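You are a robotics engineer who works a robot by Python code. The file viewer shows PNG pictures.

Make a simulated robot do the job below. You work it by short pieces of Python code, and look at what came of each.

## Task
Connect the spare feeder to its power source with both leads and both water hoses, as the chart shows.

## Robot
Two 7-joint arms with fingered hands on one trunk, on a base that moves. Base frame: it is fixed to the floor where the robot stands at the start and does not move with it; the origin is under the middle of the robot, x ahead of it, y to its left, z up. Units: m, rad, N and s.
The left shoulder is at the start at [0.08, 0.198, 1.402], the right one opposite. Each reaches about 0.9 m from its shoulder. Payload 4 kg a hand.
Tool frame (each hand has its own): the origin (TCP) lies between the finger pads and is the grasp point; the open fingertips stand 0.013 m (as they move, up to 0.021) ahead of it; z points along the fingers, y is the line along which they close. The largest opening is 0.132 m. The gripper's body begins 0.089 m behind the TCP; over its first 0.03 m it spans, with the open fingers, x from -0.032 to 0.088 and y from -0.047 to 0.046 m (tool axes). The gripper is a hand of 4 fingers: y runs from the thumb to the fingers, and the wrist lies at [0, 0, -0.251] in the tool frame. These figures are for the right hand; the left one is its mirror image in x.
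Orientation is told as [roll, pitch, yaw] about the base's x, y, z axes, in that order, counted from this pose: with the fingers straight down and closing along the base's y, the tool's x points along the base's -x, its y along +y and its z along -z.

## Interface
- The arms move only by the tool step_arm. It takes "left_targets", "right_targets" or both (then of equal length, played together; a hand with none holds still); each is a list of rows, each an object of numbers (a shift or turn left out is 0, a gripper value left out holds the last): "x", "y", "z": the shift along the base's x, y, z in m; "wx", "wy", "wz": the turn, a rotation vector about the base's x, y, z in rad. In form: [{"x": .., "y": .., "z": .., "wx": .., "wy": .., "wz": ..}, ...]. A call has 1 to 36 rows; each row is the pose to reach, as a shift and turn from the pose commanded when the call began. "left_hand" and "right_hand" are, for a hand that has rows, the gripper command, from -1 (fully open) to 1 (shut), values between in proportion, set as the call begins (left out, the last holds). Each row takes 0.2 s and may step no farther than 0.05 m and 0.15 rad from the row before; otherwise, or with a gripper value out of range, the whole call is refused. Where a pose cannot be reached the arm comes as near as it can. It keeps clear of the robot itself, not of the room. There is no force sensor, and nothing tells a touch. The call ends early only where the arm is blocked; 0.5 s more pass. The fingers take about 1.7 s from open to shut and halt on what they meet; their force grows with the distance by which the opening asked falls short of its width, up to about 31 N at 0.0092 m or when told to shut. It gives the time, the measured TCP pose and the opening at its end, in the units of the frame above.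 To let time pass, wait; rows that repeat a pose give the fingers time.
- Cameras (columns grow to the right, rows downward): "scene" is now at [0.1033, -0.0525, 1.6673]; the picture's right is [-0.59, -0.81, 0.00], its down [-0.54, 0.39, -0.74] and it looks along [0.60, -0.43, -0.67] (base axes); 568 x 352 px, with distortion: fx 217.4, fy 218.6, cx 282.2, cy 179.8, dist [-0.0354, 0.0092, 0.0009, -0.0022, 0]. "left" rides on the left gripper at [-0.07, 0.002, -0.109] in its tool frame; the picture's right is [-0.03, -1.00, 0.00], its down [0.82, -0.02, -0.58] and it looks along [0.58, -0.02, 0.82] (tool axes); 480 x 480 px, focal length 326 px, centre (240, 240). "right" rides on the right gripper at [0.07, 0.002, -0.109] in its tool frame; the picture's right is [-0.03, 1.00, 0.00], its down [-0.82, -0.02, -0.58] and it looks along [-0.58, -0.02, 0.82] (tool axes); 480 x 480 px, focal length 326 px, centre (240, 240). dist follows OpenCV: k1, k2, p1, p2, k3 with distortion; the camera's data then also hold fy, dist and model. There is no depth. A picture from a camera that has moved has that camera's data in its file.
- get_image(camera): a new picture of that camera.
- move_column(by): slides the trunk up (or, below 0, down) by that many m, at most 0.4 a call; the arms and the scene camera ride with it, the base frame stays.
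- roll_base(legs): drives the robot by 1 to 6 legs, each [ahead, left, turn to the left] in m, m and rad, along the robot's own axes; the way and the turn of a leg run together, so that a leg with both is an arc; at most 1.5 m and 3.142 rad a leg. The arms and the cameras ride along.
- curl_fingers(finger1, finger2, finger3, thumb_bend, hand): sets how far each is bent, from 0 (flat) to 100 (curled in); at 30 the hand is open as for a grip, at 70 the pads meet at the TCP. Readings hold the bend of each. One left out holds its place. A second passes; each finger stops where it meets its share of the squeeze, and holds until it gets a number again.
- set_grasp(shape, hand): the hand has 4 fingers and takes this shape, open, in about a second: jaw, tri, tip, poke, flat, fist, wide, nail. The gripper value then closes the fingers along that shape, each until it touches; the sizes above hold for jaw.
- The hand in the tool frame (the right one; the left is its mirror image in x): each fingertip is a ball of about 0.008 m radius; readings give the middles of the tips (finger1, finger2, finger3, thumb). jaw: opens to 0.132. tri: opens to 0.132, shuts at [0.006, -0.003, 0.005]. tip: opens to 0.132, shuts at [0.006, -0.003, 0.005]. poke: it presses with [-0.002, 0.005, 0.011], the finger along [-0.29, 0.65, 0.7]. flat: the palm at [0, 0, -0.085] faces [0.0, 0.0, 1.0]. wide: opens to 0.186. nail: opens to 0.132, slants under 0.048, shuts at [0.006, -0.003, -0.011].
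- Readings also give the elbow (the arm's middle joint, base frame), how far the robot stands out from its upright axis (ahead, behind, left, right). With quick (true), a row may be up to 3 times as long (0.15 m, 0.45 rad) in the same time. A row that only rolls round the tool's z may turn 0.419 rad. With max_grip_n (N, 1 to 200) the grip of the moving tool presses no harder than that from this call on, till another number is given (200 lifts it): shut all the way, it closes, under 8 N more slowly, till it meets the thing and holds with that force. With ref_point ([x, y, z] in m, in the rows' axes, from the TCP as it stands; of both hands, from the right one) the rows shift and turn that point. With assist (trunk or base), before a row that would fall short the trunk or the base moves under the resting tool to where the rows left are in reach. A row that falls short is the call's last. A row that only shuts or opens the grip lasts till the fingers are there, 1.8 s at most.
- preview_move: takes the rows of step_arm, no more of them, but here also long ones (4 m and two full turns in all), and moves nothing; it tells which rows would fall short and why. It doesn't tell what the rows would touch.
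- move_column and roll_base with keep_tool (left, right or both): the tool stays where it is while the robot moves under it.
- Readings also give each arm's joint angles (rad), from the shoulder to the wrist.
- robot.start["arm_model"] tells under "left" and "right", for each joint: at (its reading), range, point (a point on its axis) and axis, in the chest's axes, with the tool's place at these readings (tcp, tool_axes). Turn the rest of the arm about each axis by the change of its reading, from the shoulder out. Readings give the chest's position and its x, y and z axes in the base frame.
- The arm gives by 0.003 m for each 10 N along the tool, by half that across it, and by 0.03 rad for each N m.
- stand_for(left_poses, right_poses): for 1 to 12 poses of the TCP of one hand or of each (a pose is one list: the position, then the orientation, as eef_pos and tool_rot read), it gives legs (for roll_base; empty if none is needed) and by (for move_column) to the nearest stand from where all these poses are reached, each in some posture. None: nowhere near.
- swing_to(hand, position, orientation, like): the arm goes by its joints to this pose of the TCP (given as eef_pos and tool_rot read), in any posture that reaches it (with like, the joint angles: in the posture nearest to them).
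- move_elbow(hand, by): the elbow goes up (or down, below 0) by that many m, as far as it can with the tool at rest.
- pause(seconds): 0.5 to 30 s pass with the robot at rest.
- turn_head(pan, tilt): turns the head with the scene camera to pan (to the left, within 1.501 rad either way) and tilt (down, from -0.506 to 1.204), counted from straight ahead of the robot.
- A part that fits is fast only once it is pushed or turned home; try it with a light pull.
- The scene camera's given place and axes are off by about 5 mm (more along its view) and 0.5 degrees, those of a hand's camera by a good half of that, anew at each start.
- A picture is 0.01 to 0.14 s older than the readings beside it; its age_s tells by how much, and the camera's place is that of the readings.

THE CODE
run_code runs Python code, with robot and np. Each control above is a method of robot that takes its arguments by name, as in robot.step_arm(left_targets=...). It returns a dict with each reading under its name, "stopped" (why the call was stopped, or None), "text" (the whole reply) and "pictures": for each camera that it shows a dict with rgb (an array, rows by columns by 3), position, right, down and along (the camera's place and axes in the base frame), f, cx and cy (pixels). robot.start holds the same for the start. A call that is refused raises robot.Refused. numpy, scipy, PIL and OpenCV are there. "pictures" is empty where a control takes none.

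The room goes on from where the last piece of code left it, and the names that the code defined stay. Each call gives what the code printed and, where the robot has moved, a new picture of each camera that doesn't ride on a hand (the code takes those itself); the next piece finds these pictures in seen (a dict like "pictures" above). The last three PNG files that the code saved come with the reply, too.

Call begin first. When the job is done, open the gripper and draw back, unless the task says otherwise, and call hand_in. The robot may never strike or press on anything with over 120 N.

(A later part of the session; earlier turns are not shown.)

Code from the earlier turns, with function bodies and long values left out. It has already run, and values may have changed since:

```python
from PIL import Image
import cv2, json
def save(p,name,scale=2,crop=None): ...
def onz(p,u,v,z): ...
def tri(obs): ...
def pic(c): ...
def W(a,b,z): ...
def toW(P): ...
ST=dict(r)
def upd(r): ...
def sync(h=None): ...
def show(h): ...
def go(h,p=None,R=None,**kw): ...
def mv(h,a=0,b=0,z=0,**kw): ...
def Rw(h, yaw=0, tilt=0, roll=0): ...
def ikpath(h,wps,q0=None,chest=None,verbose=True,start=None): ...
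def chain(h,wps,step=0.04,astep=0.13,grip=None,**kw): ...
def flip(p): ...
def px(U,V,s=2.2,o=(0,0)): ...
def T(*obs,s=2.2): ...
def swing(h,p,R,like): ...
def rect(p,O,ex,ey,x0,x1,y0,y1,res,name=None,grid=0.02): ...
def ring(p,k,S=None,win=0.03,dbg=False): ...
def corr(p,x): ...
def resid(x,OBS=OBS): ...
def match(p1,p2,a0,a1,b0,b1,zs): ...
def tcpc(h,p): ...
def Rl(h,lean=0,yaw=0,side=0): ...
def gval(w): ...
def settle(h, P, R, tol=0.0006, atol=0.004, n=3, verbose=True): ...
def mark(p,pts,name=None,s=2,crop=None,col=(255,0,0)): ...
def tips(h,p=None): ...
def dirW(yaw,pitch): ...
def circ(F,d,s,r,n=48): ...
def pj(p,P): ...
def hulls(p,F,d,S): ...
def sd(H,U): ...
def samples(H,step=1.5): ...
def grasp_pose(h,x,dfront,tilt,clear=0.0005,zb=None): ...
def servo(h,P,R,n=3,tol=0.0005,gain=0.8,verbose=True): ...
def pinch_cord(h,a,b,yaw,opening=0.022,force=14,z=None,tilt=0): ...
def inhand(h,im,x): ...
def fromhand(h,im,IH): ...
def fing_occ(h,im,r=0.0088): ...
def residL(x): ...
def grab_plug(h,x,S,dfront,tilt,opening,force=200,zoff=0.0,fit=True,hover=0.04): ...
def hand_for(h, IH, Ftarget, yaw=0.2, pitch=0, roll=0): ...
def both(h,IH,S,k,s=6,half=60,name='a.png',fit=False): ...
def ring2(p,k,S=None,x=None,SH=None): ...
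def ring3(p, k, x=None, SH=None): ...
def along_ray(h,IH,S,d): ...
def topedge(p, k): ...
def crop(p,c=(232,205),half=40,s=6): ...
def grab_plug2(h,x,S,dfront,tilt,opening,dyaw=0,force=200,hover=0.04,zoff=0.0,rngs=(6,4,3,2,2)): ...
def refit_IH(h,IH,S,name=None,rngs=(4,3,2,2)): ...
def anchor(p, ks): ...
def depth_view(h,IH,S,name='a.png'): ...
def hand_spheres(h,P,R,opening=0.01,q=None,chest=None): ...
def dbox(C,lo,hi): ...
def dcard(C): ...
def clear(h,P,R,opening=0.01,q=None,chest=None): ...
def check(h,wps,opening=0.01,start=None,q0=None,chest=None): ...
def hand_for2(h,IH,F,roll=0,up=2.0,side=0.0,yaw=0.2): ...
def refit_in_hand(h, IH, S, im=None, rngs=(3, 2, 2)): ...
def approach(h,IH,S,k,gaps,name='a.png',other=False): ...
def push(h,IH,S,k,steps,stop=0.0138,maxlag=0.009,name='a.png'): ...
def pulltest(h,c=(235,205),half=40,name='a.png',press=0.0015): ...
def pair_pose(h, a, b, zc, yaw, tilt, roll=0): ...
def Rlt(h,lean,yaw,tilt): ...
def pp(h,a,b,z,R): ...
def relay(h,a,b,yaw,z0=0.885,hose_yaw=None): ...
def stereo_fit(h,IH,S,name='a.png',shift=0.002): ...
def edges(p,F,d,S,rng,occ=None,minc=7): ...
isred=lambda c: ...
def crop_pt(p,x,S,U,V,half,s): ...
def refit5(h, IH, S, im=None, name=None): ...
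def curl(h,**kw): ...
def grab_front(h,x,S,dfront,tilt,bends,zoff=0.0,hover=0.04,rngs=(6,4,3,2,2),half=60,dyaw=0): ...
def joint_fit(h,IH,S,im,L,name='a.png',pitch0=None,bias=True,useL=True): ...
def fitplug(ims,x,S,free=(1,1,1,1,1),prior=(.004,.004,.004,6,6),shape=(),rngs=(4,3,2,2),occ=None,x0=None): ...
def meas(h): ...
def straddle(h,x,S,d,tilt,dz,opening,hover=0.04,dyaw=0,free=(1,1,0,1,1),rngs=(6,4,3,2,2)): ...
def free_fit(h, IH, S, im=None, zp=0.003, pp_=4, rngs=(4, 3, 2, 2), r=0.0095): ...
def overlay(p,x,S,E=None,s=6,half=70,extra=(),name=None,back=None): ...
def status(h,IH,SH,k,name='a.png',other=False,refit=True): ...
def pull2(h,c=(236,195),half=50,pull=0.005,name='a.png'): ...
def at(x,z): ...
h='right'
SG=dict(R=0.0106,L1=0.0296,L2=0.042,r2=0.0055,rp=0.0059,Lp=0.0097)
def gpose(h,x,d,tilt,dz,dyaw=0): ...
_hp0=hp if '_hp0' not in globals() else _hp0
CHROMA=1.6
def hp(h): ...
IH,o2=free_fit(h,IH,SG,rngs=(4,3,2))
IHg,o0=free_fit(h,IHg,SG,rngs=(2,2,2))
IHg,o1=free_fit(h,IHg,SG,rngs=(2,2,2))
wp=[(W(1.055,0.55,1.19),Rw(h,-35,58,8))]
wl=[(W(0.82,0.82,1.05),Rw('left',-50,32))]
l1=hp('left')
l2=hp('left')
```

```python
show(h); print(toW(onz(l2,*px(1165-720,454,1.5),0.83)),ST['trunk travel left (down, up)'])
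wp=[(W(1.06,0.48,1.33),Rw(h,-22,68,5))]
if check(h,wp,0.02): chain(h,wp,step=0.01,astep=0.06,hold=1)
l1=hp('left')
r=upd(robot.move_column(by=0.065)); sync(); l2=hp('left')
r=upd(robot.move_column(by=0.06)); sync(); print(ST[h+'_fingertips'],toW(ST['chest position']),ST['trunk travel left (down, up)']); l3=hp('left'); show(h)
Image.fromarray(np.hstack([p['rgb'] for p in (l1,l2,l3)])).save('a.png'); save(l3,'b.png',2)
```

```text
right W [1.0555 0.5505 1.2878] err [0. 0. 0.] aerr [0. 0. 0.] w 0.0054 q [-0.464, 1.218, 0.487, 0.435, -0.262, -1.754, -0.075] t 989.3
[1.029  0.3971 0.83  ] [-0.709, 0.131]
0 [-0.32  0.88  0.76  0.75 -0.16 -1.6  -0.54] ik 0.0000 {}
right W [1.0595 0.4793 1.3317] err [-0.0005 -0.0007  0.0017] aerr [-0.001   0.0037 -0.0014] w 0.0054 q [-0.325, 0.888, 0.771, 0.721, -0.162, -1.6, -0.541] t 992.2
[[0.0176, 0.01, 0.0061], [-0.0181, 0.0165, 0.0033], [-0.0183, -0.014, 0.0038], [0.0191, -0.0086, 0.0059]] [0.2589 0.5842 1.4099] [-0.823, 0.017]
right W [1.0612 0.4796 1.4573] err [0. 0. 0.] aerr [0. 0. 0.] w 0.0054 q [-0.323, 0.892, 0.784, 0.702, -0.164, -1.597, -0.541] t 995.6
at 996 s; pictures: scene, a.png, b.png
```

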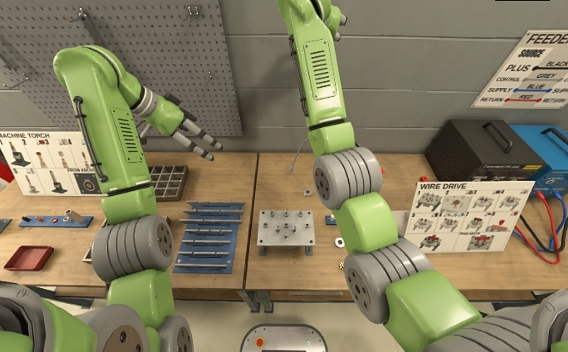

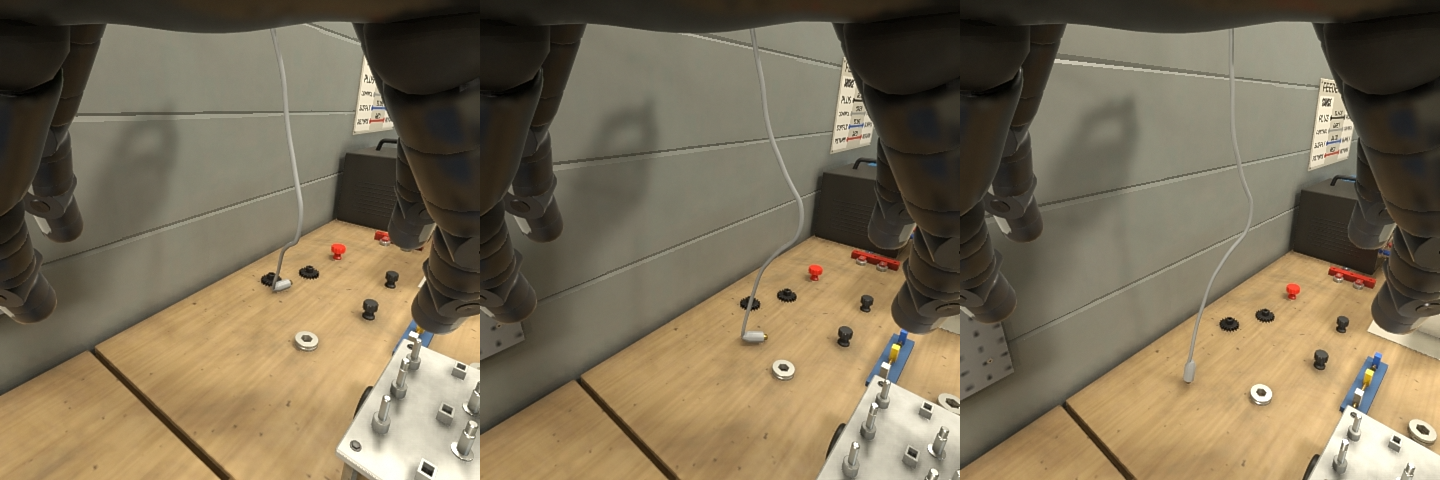

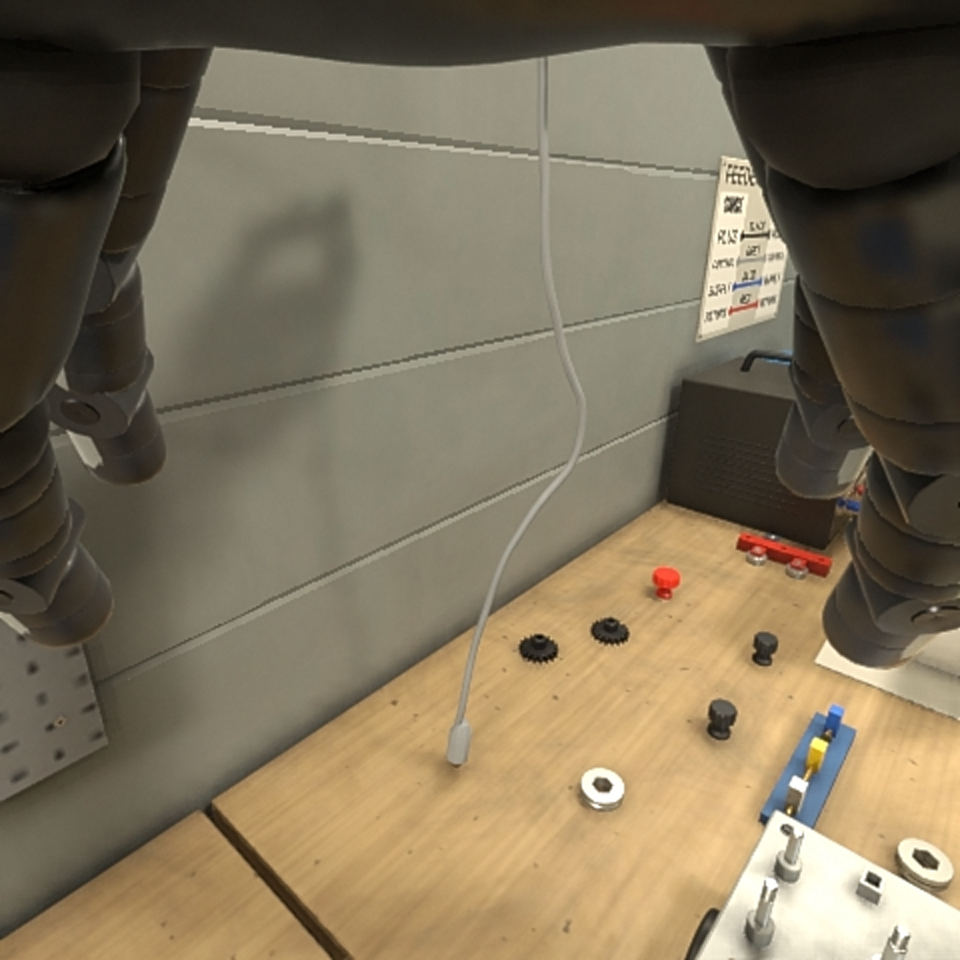

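```python
wp=[(W(1.04,0.47,1.56),Rw(h,-15,80,2)),(W(0.98,0.44,1.68),Rw(h,-8,92,0)),(W(0.86,0.40,1.76),Rw(h,0,98,0))]
if check(h,wp,0.02):
    chain(h,wp[:1],step=0.012,astep=0.06,hold=3); l1=hp('left'); chain(h,wp[1:],step=0.012,astep=0.06,hold=5); print(ST[h+'_fingertips'])
    l2=hp('left'); Image.fromarray(np.hstack([cv2.resize(p['rgb'],None,fx=1.5,fy=1.5,interpolation=cv2.INTER_CUBIC) for p in (l1,l2)])).save('a.png')
    IHg,o1=free_fit(h,IHg,SG,rngs=(2,2,2)); Image.fromarray(o1).save('b.png'); save(pic('scene'),'c.png',2.4)
```

```text
0 [-0.3   0.88  0.87  0.81 -0.15 -1.49 -0.79] ik 0.0000 {}
1 [-0.21  0.88  1.03  0.93  0.05 -1.48 -1.03] ik 0.0000 {}
2 [-0.03  0.83  1.32  1.01  0.5  -1.75 -1.03] ik 0.0000 {}
right W [1.0376 0.4694 1.5593] err [-0.0024 -0.0006 -0.0007] aerr [ 0.0013 -0.0019  0.0036] w 0.0056 q [-0.297, 0.86, 0.894, 0.819, -0.143, -1.492, -0.798] t 1002.4
right W [0.8572 0.3997 1.7596] err [-0.0028 -0.0003 -0.0004] aerr [0.0047 0.0039 0.0071] w 0.0056 q [-0.038, 0.848, 1.323, 1.005, 0.51, -1.766, -1.021] t 1008.8
[[0.0182, 0.0115, 0.0065], [-0.0181, 0.0165, 0.0033], [-0.0183, -0.014, 0.0038], [0.0191, -0.0086, 0.0059]]
 in-hand [-33.5   1.7   6.7] [-1.   3.6] res 0.14
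at 1011 s; pictures: scene, a.png, b.png, c.png
```

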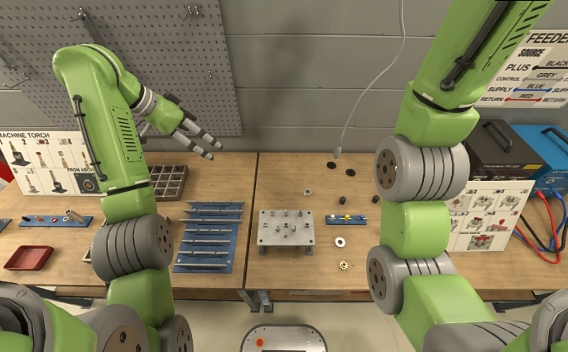

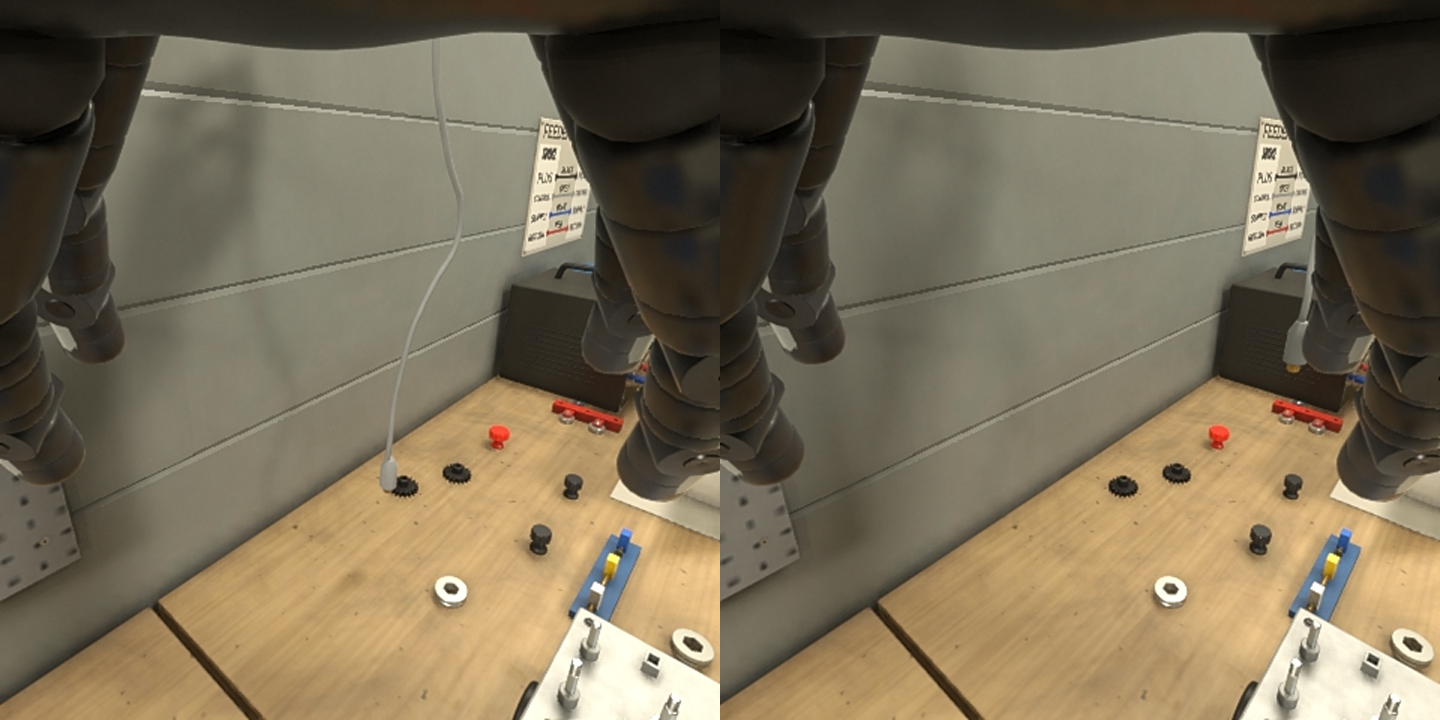

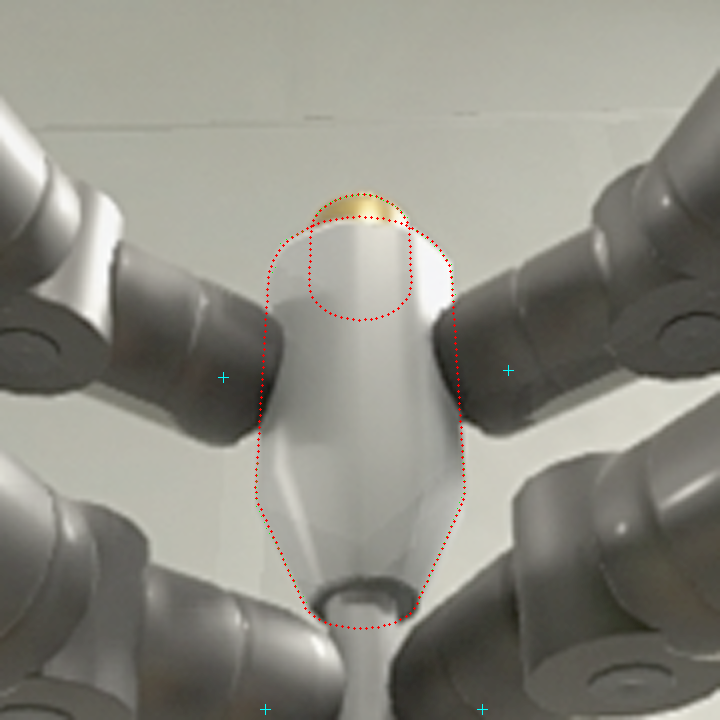

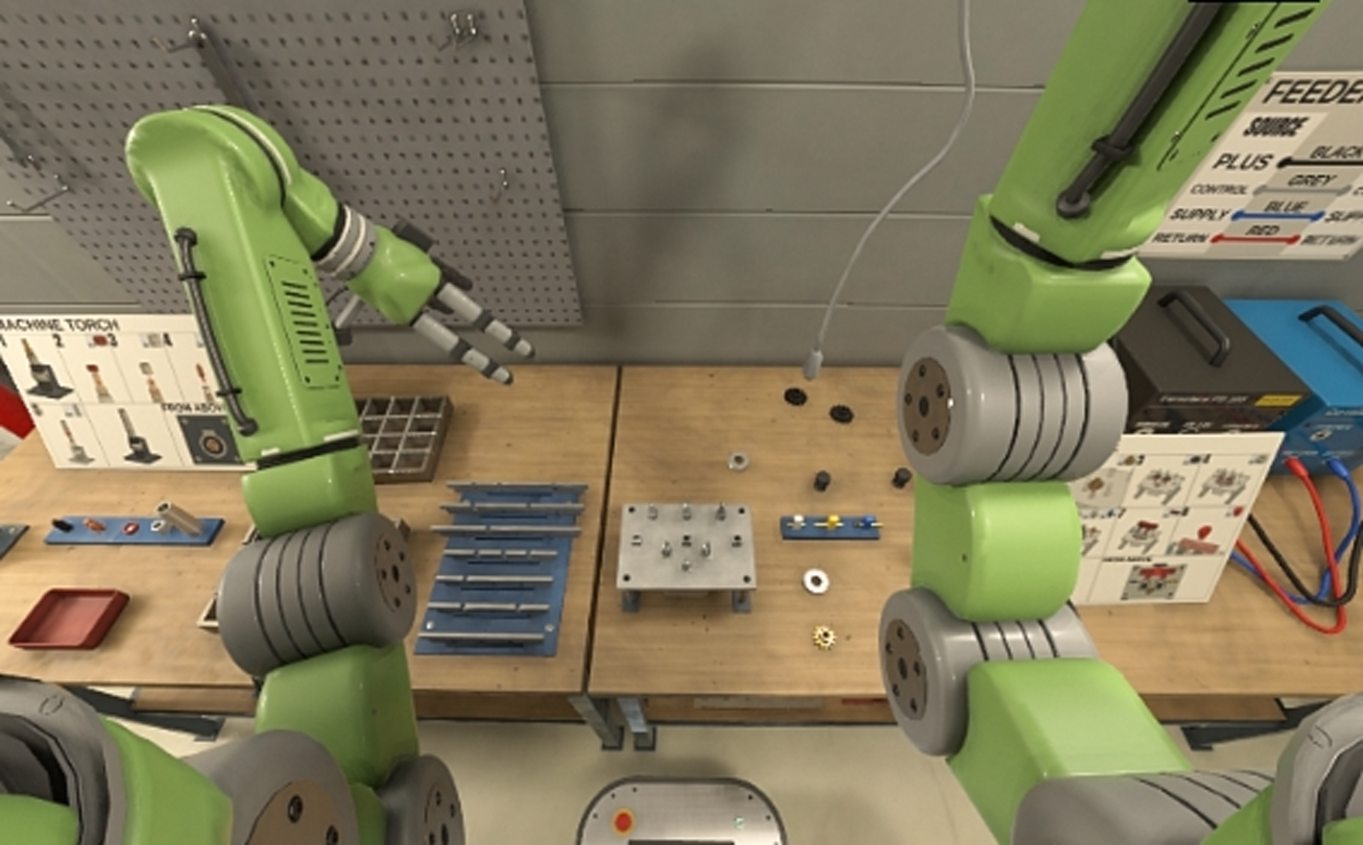

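```python
s=pic('scene'); X,e=tri([(l2,*px(1293-720,372,1.5)),(s,*px(810,378,2.4))]); print(toW(X),e)
r=upd(robot.roll_base(legs=[[-0.14,0,0],[0,-0.35,0]])); sync(); print(toW(ST['chest position']),ST['robot x, y, heading'],ST[h+'_fingertips']); s1=pic('scene')
save(s1,'a.png',2.4)
```

```text
[0.8857 0.3996 1.1228] [0.0019, 0.0019]
[0.1174 0.2346 1.4091] [0.188, 0.1837, -0.349] [[0.0182, 0.0115, 0.0065], [-0.0181, 0.0165, 0.0033], [-0.0183, -0.014, 0.0038], [0.0191, -0.0086, 0.0059]]
at 1019 s; pictures: scene, a.png
```

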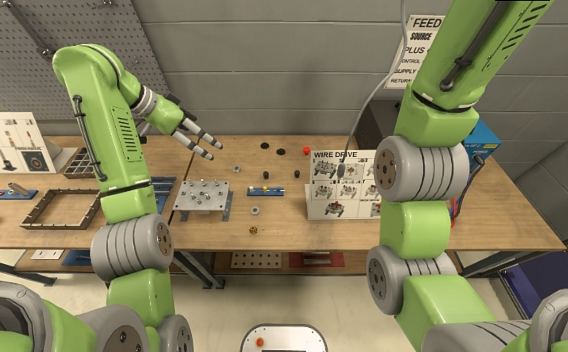

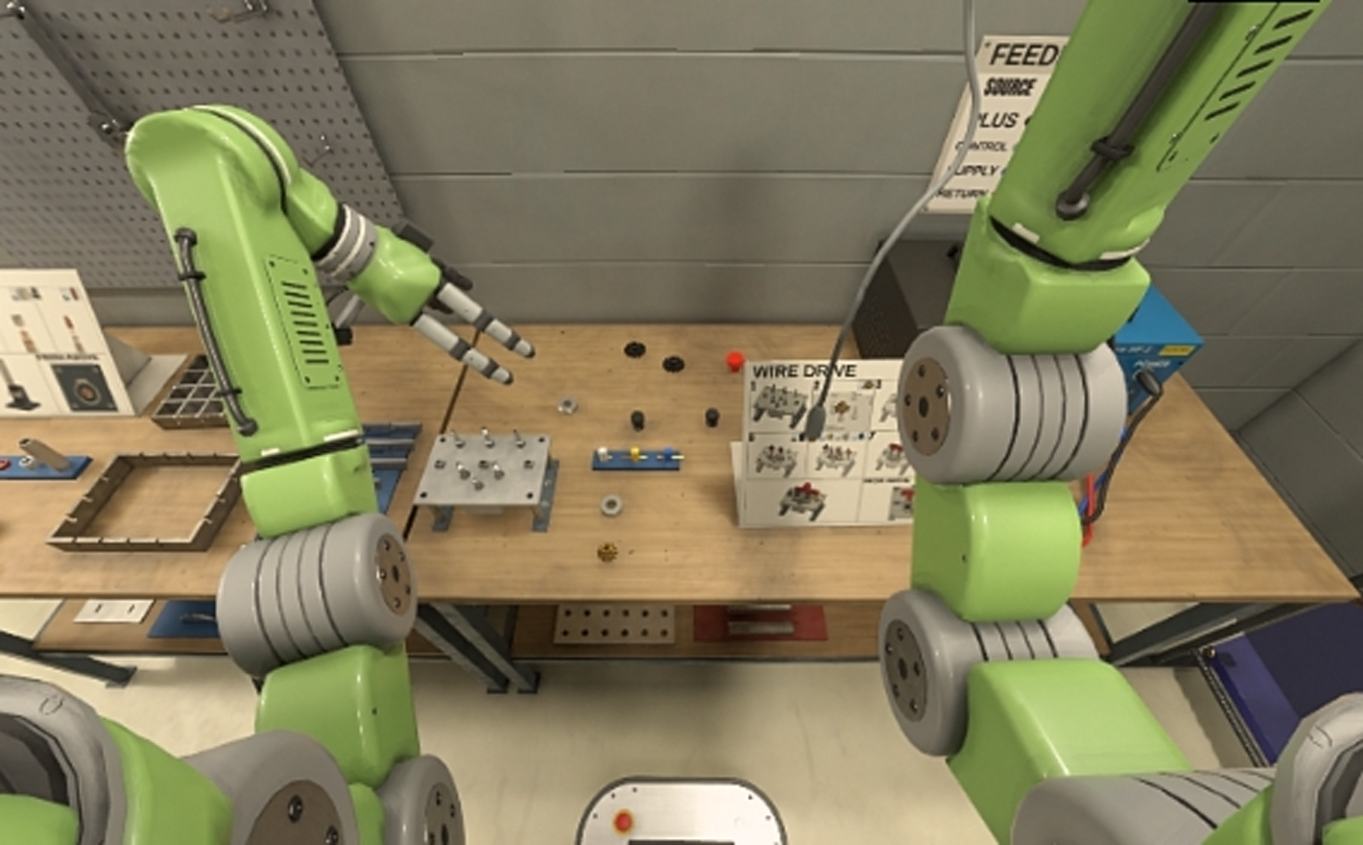

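```python
for U in [(1200,652),(1235,740),(1275,800),(1363,603)]: print(np.round(toW(onz(s1,*px(*U,2.4),0.02)),3))
print(ST['stands out'])
r=upd(robot.roll_base(legs=[[0,-0.6,0]])); sync(); print(toW(ST['chest position']),ST['robot x, y, heading'],ST[h+'_fingertips']); 
r=upd(robot.turn_head(pan=-0.5,tilt=1.0)); s1=pic('scene'); save(s1,'a.png',2.4)
```

```text
[ 0.66  -1.381  0.02 ]
[ 0.425 -1.335  0.02 ]
[ 0.289 -1.35   0.02 ]
[ 0.81  -2.027  0.02 ]
[0.652, 0.275, 0.391, 0.275]
[ 0.1115 -0.3511  1.4096] [-0.0182, -0.3738, -0.363] [[0.0182, 0.0115, 0.0065], [-0.0181, 0.0165, 0.0033], [-0.0183, -0.014, 0.0038], [0.0191, -0.0086, 0.0059]]
at 1029 s; pictures: scene, a.png
```

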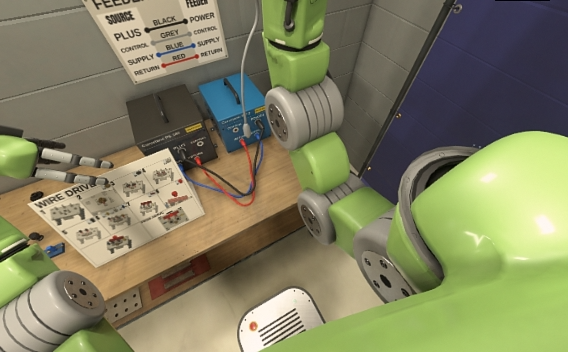

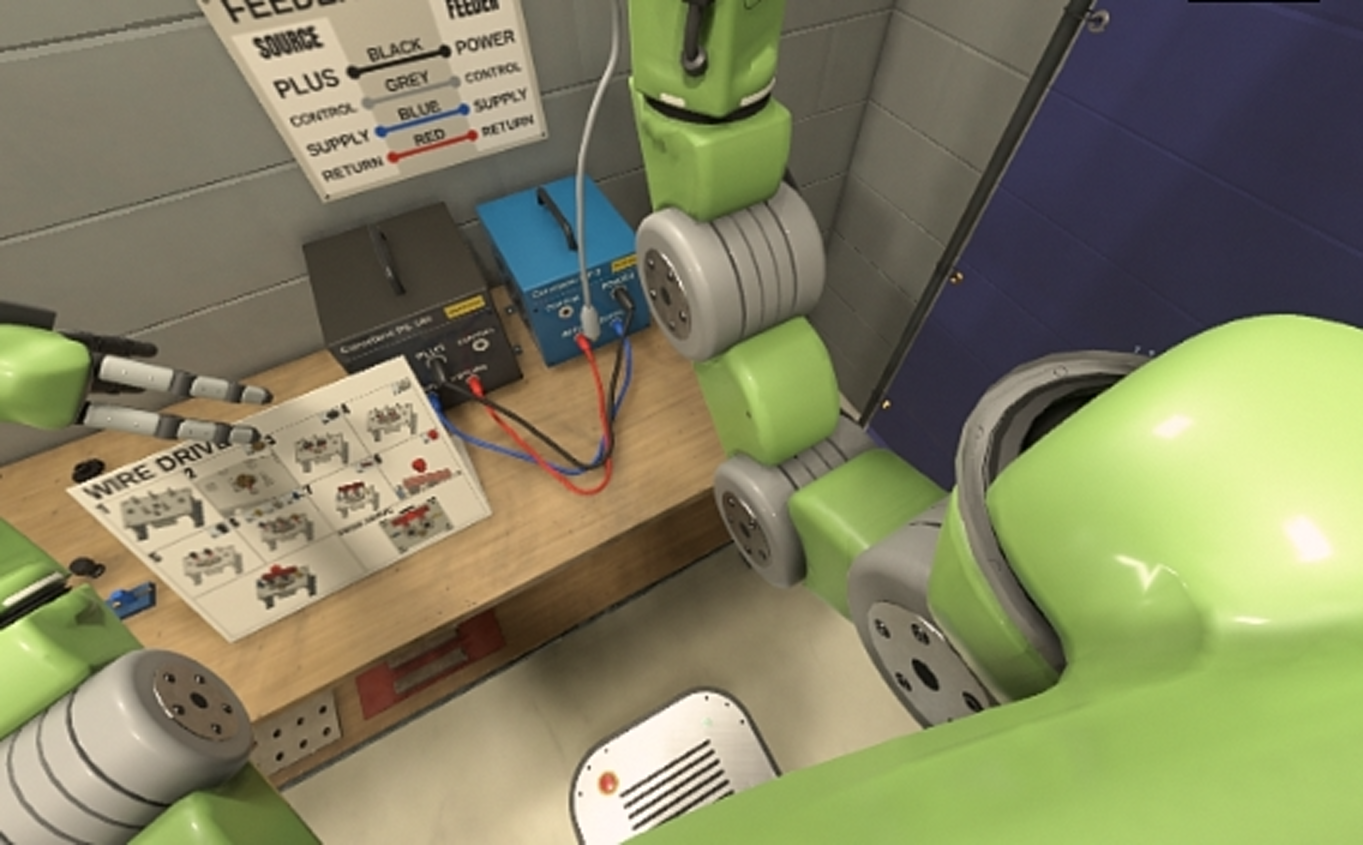

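```python
r=upd(robot.turn_head(pan=0,tilt=0.85))
r=upd(robot.roll_base(legs=[[0,-0.24,0],[0.02,0,0.016]])); sync(); print(toW(ST['chest position']),ST['robot x, y, heading']); show(h)
upd(robot.pause(seconds=4))
wp=[(W(0.79,-0.80,1.66),Rw(h,0,92,0)),(W(0.84,-0.805,1.50),Rw(h,0,85,0))]
if check(h,wp,0.02): chain(h,wp,step=0.01,astep=0.06,hold=5)
upd(robot.pause(seconds=3)); print(ST[h+'_fingertips'])
l1=hp('left'); s=pic('scene'); save(l1,'a.png',2); save(s,'b.png',2.4)
```

```text
[ 0.1309 -0.5987  1.408 ] [-0.0861, -0.605, -0.343]
right W [ 0.7339 -0.7818  1.7581] err [0. 0. 0.] aerr [0. 0. 0.] w 0.0056 q [-0.038, 0.846, 1.318, 1.005, 0.506, -1.759, -1.028] t 1036.9
0 [ 0.02  0.62  1.25  1.11  0.51 -1.65 -1.08] ik 0.0000 {}
1 [ 0.03  0.31  1.12  1.28  0.45 -1.46 -1.16] ik 0.0000 {}
right W [ 0.8364 -0.8068  1.5002] err [-0.0036 -0.0018  0.0002] aerr [-0.0012 -0.0005 -0.0009] w 0.0056 q [0.033, 0.279, 1.155, 1.285, 0.452, -1.463, -1.162] t 1048.6
[[0.0182, 0.0115, 0.0065], [-0.0181, 0.0165, 0.0033], [-0.0183, -0.014, 0.0038], [0.0191, -0.0086, 0.0059]]
at 1052 s; pictures: scene, a.png, b.png
```

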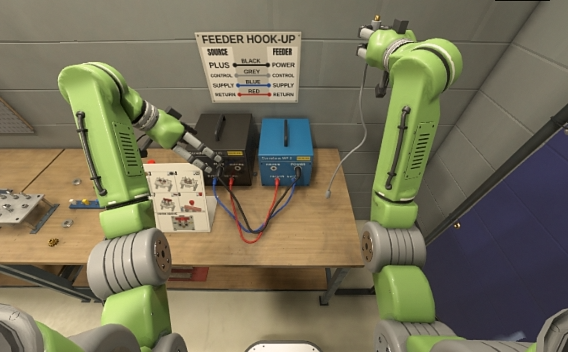

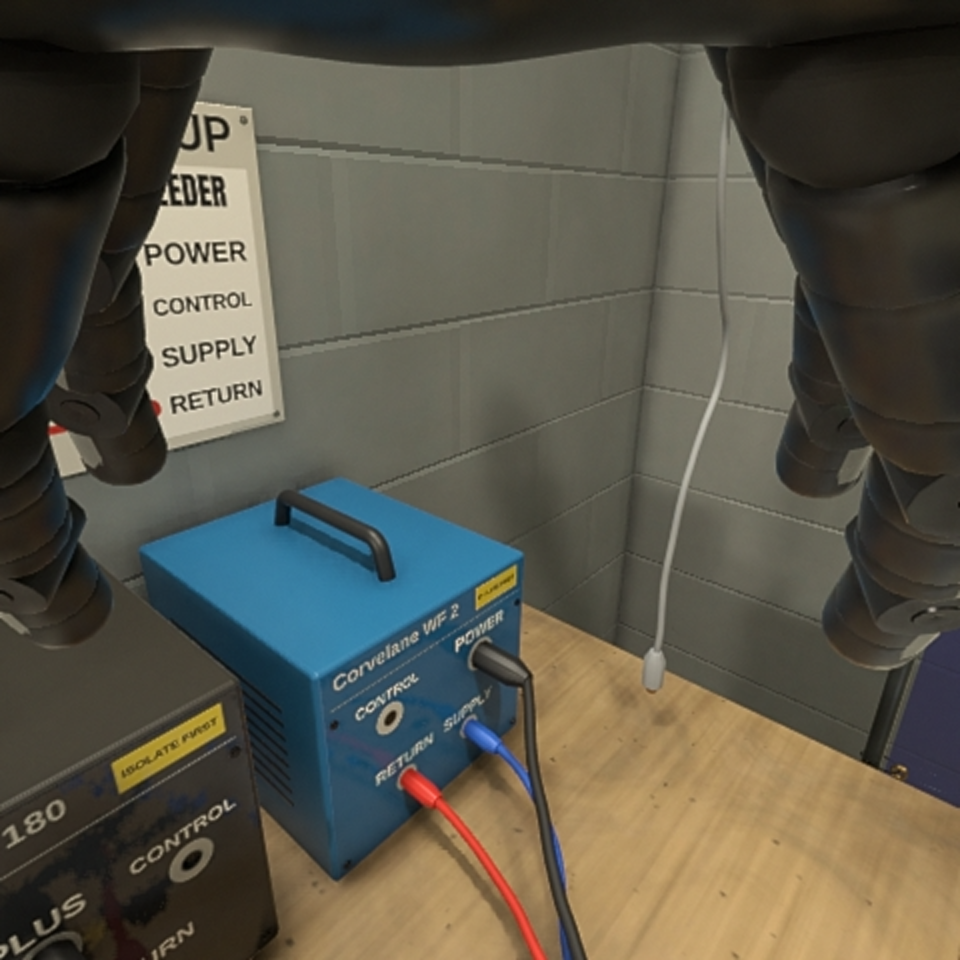

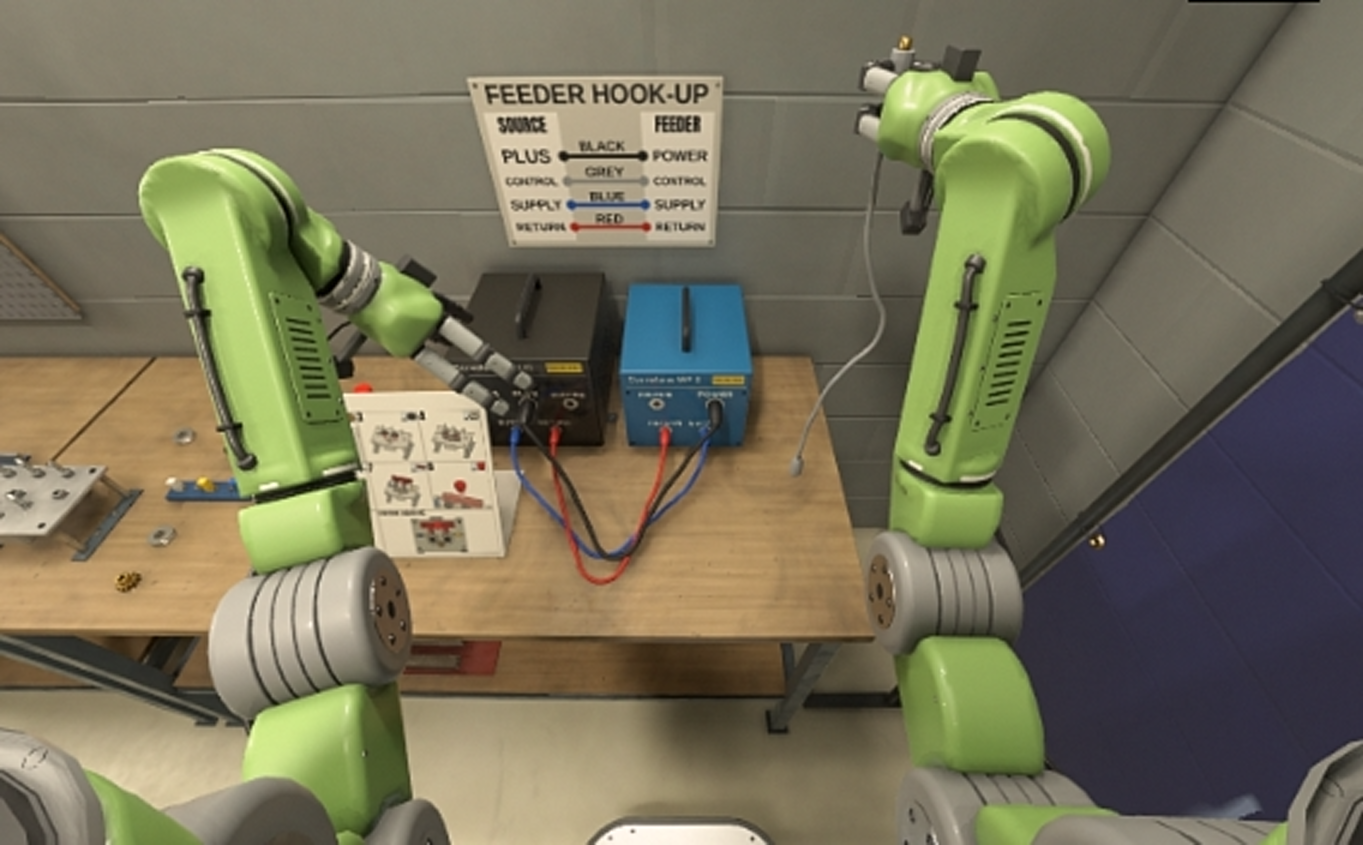

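```python
X,e=tri([(l1,*px(652,690,2)),(s,*px(795,475,2.4))]); print(toW(X),e)
wp=[(W(0.85,-0.80,1.475),Rw(h,-12,83,0)),(W(0.82,-0.785,1.445),Rw(h,-22,80,0)),(W(0.76,-0.755,1.40),Rw(h,-28,72,0)),(W(0.70,-0.72,1.34),Rw(h,-30,62,0))]
if check(h,wp,0.02): chain(h,wp,step=0.008,astep=0.05,hold=3)
print(ST[h+'_fingertips'])
l1=hp('left'); s=pic('scene'); save(l1,'a.png',2); save(s,'b.png',2.4)
```

```text
[ 0.8424 -0.8255  0.8534] [0.002, 0.002]
0 [-0.11  0.32  1.08  1.25  0.07 -1.45 -0.99] ik 0.0000 {}
1 [-0.26  0.26  1.07  1.29 -0.19 -1.59 -0.79] ik 0.0000 {}
2 [-0.42  0.15  1.14  1.36 -0.24 -1.89 -0.57] ik 0.0000 {}
3 [-0.55 -0.    1.2   1.42 -0.13 -2.21 -0.32] ik 0.0000 {}
right W [ 0.6944 -0.7214  1.3431] err [-0.0056 -0.0014  0.0031] aerr [-0.0001 -0.0021 -0.0036] w 0.0056 q [-0.559, -0.012, 1.225, 1.421, -0.134, -2.227, -0.318] t 1063.8
[[0.0172, 0.0106, 0.0056], [-0.0177, 0.0151, 0.0038], [-0.018, -0.0135, 0.0035], [0.0191, -0.0086, 0.0059]]
at 1064 s; pictures: scene, a.png, b.png
```

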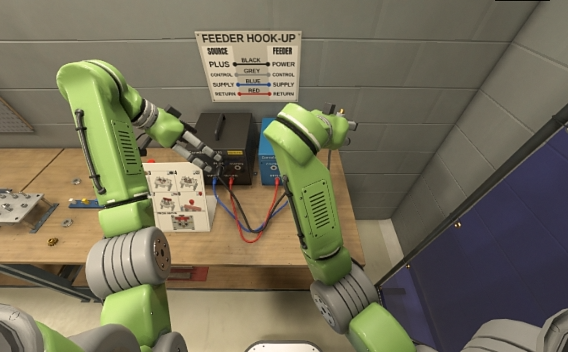

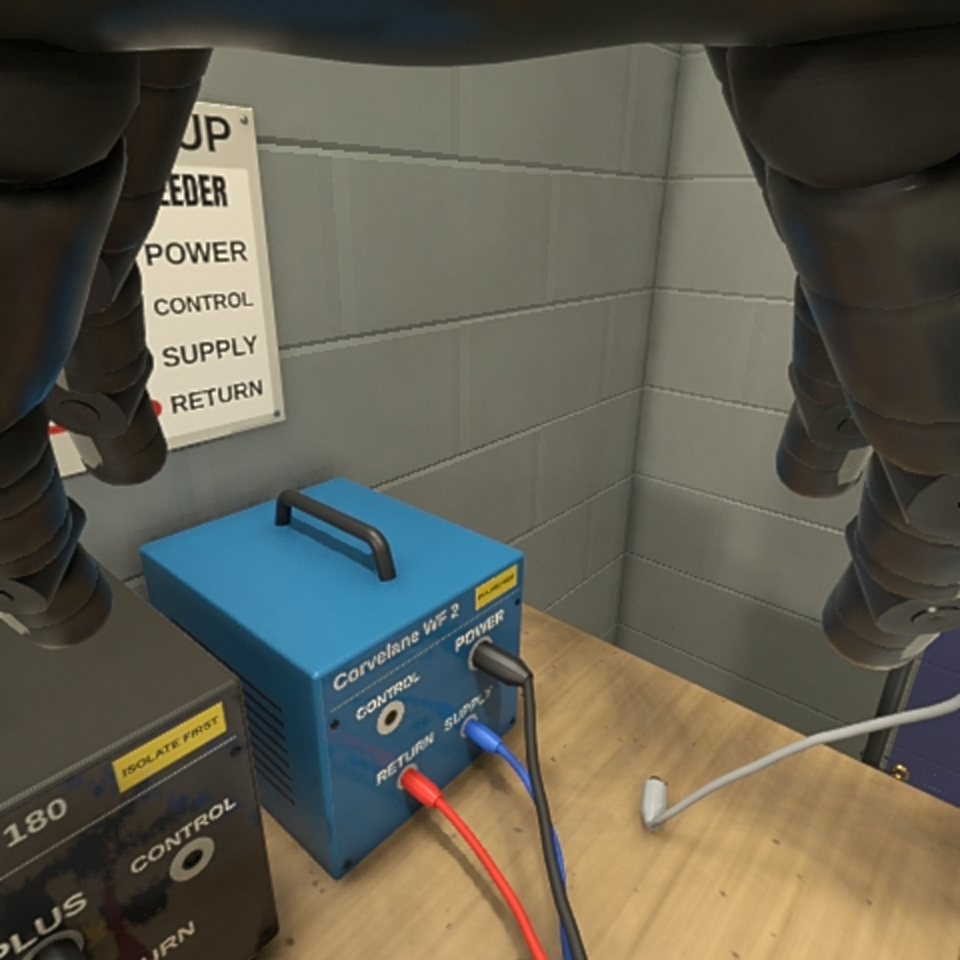

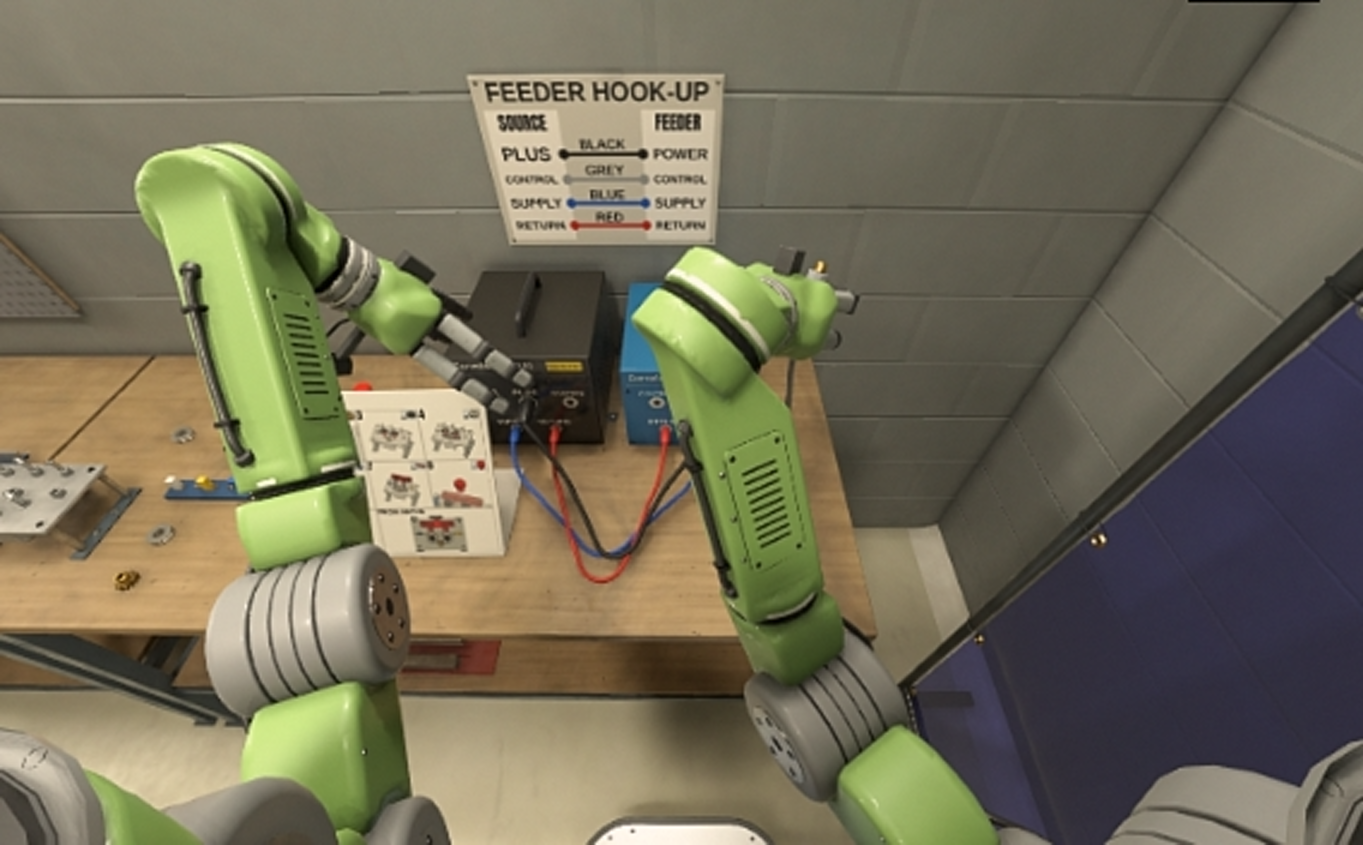

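```python
IHg,o1=free_fit(h,IHg,SG,rngs=(3,2,2)); Image.fromarray(o1).save('a.png'); save(hp(h),'b.png',1.6)
print(toW(onz(l1,*px(652,822,2),0.831)),toW(onz(l1,*px(656,783,2),0.831)))
```

```text
in-hand [-32.5   2.    7. ] [-0.3  5. ] res 0.13
[ 0.7722 -0.6966  0.831 ] [ 0.7896 -0.7377  0.831 ]
at 1064 s; pictures: a.png, b.png
```

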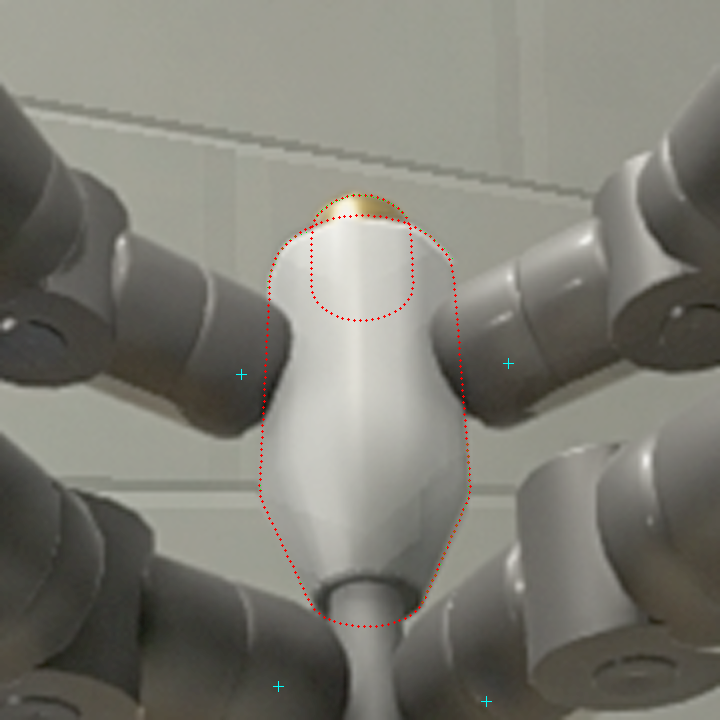

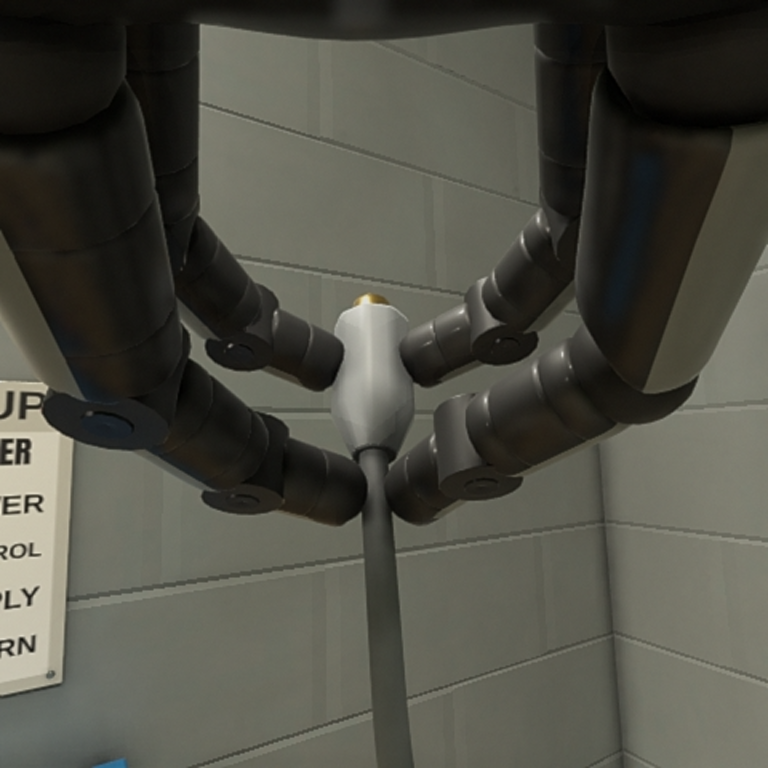

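```python
chain('left',[(W(0.59,-0.39,1.24),Rw('left',-45,45))],step=0.04)
wp=[(W(0.70,-0.73,1.24),Rw(h,-15,48,0)),(W(0.705,-0.725,1.14),Rw(h,0,30,0))]
if check(h,wp,0.02): chain(h,wp,step=0.02,astep=0.08,hold=1)
print(ST[h+'_fingertips']); l1=hp('left'); s=pic('scene'); save(l1,'a.png',1.6); save(s,'b.png',2.4)
IHg,o1=free_fit(h,IHg,SG,rngs=(3,2,2)); Image.fromarray(o1).save('c.png')
```

```text
left W [ 0.5892 -0.3908  1.2403] err [-0.0008 -0.0008  0.0003] aerr [-0.0001 -0.0021 -0.0018] w 0.1307 q [0.485, -0.564, 1.623, 1.422, 2.0, -2.705, -1.127] t 1065.5
0 [-0.34 -0.21  1.28  1.46  0.33 -2.2  -0.45] ik 0.0000 {}
1 [-0.18 -0.19  1.25  1.25  0.72 -2.25 -0.62] ik 0.0000 {}
right W [ 0.7015 -0.7295  1.1418] err [-0.0035 -0.0045  0.0018] aerr [ 0.0035 -0.0004 -0.001 ] w 0.0056 q [-0.178, -0.234, 1.299, 1.255, 0.724, -2.262, -0.613] t 1068.8
[[0.0172, 0.0106, 0.0056], [-0.0177, 0.0151, 0.0038], [-0.018, -0.0135, 0.0035], [0.0191, -0.0086, 0.0059]]
 in-hand [-32.2   1.9   7.4] [-0.6  5.5] res 0.17
at 1069 s; pictures: scene, a.png, b.png, c.png
```

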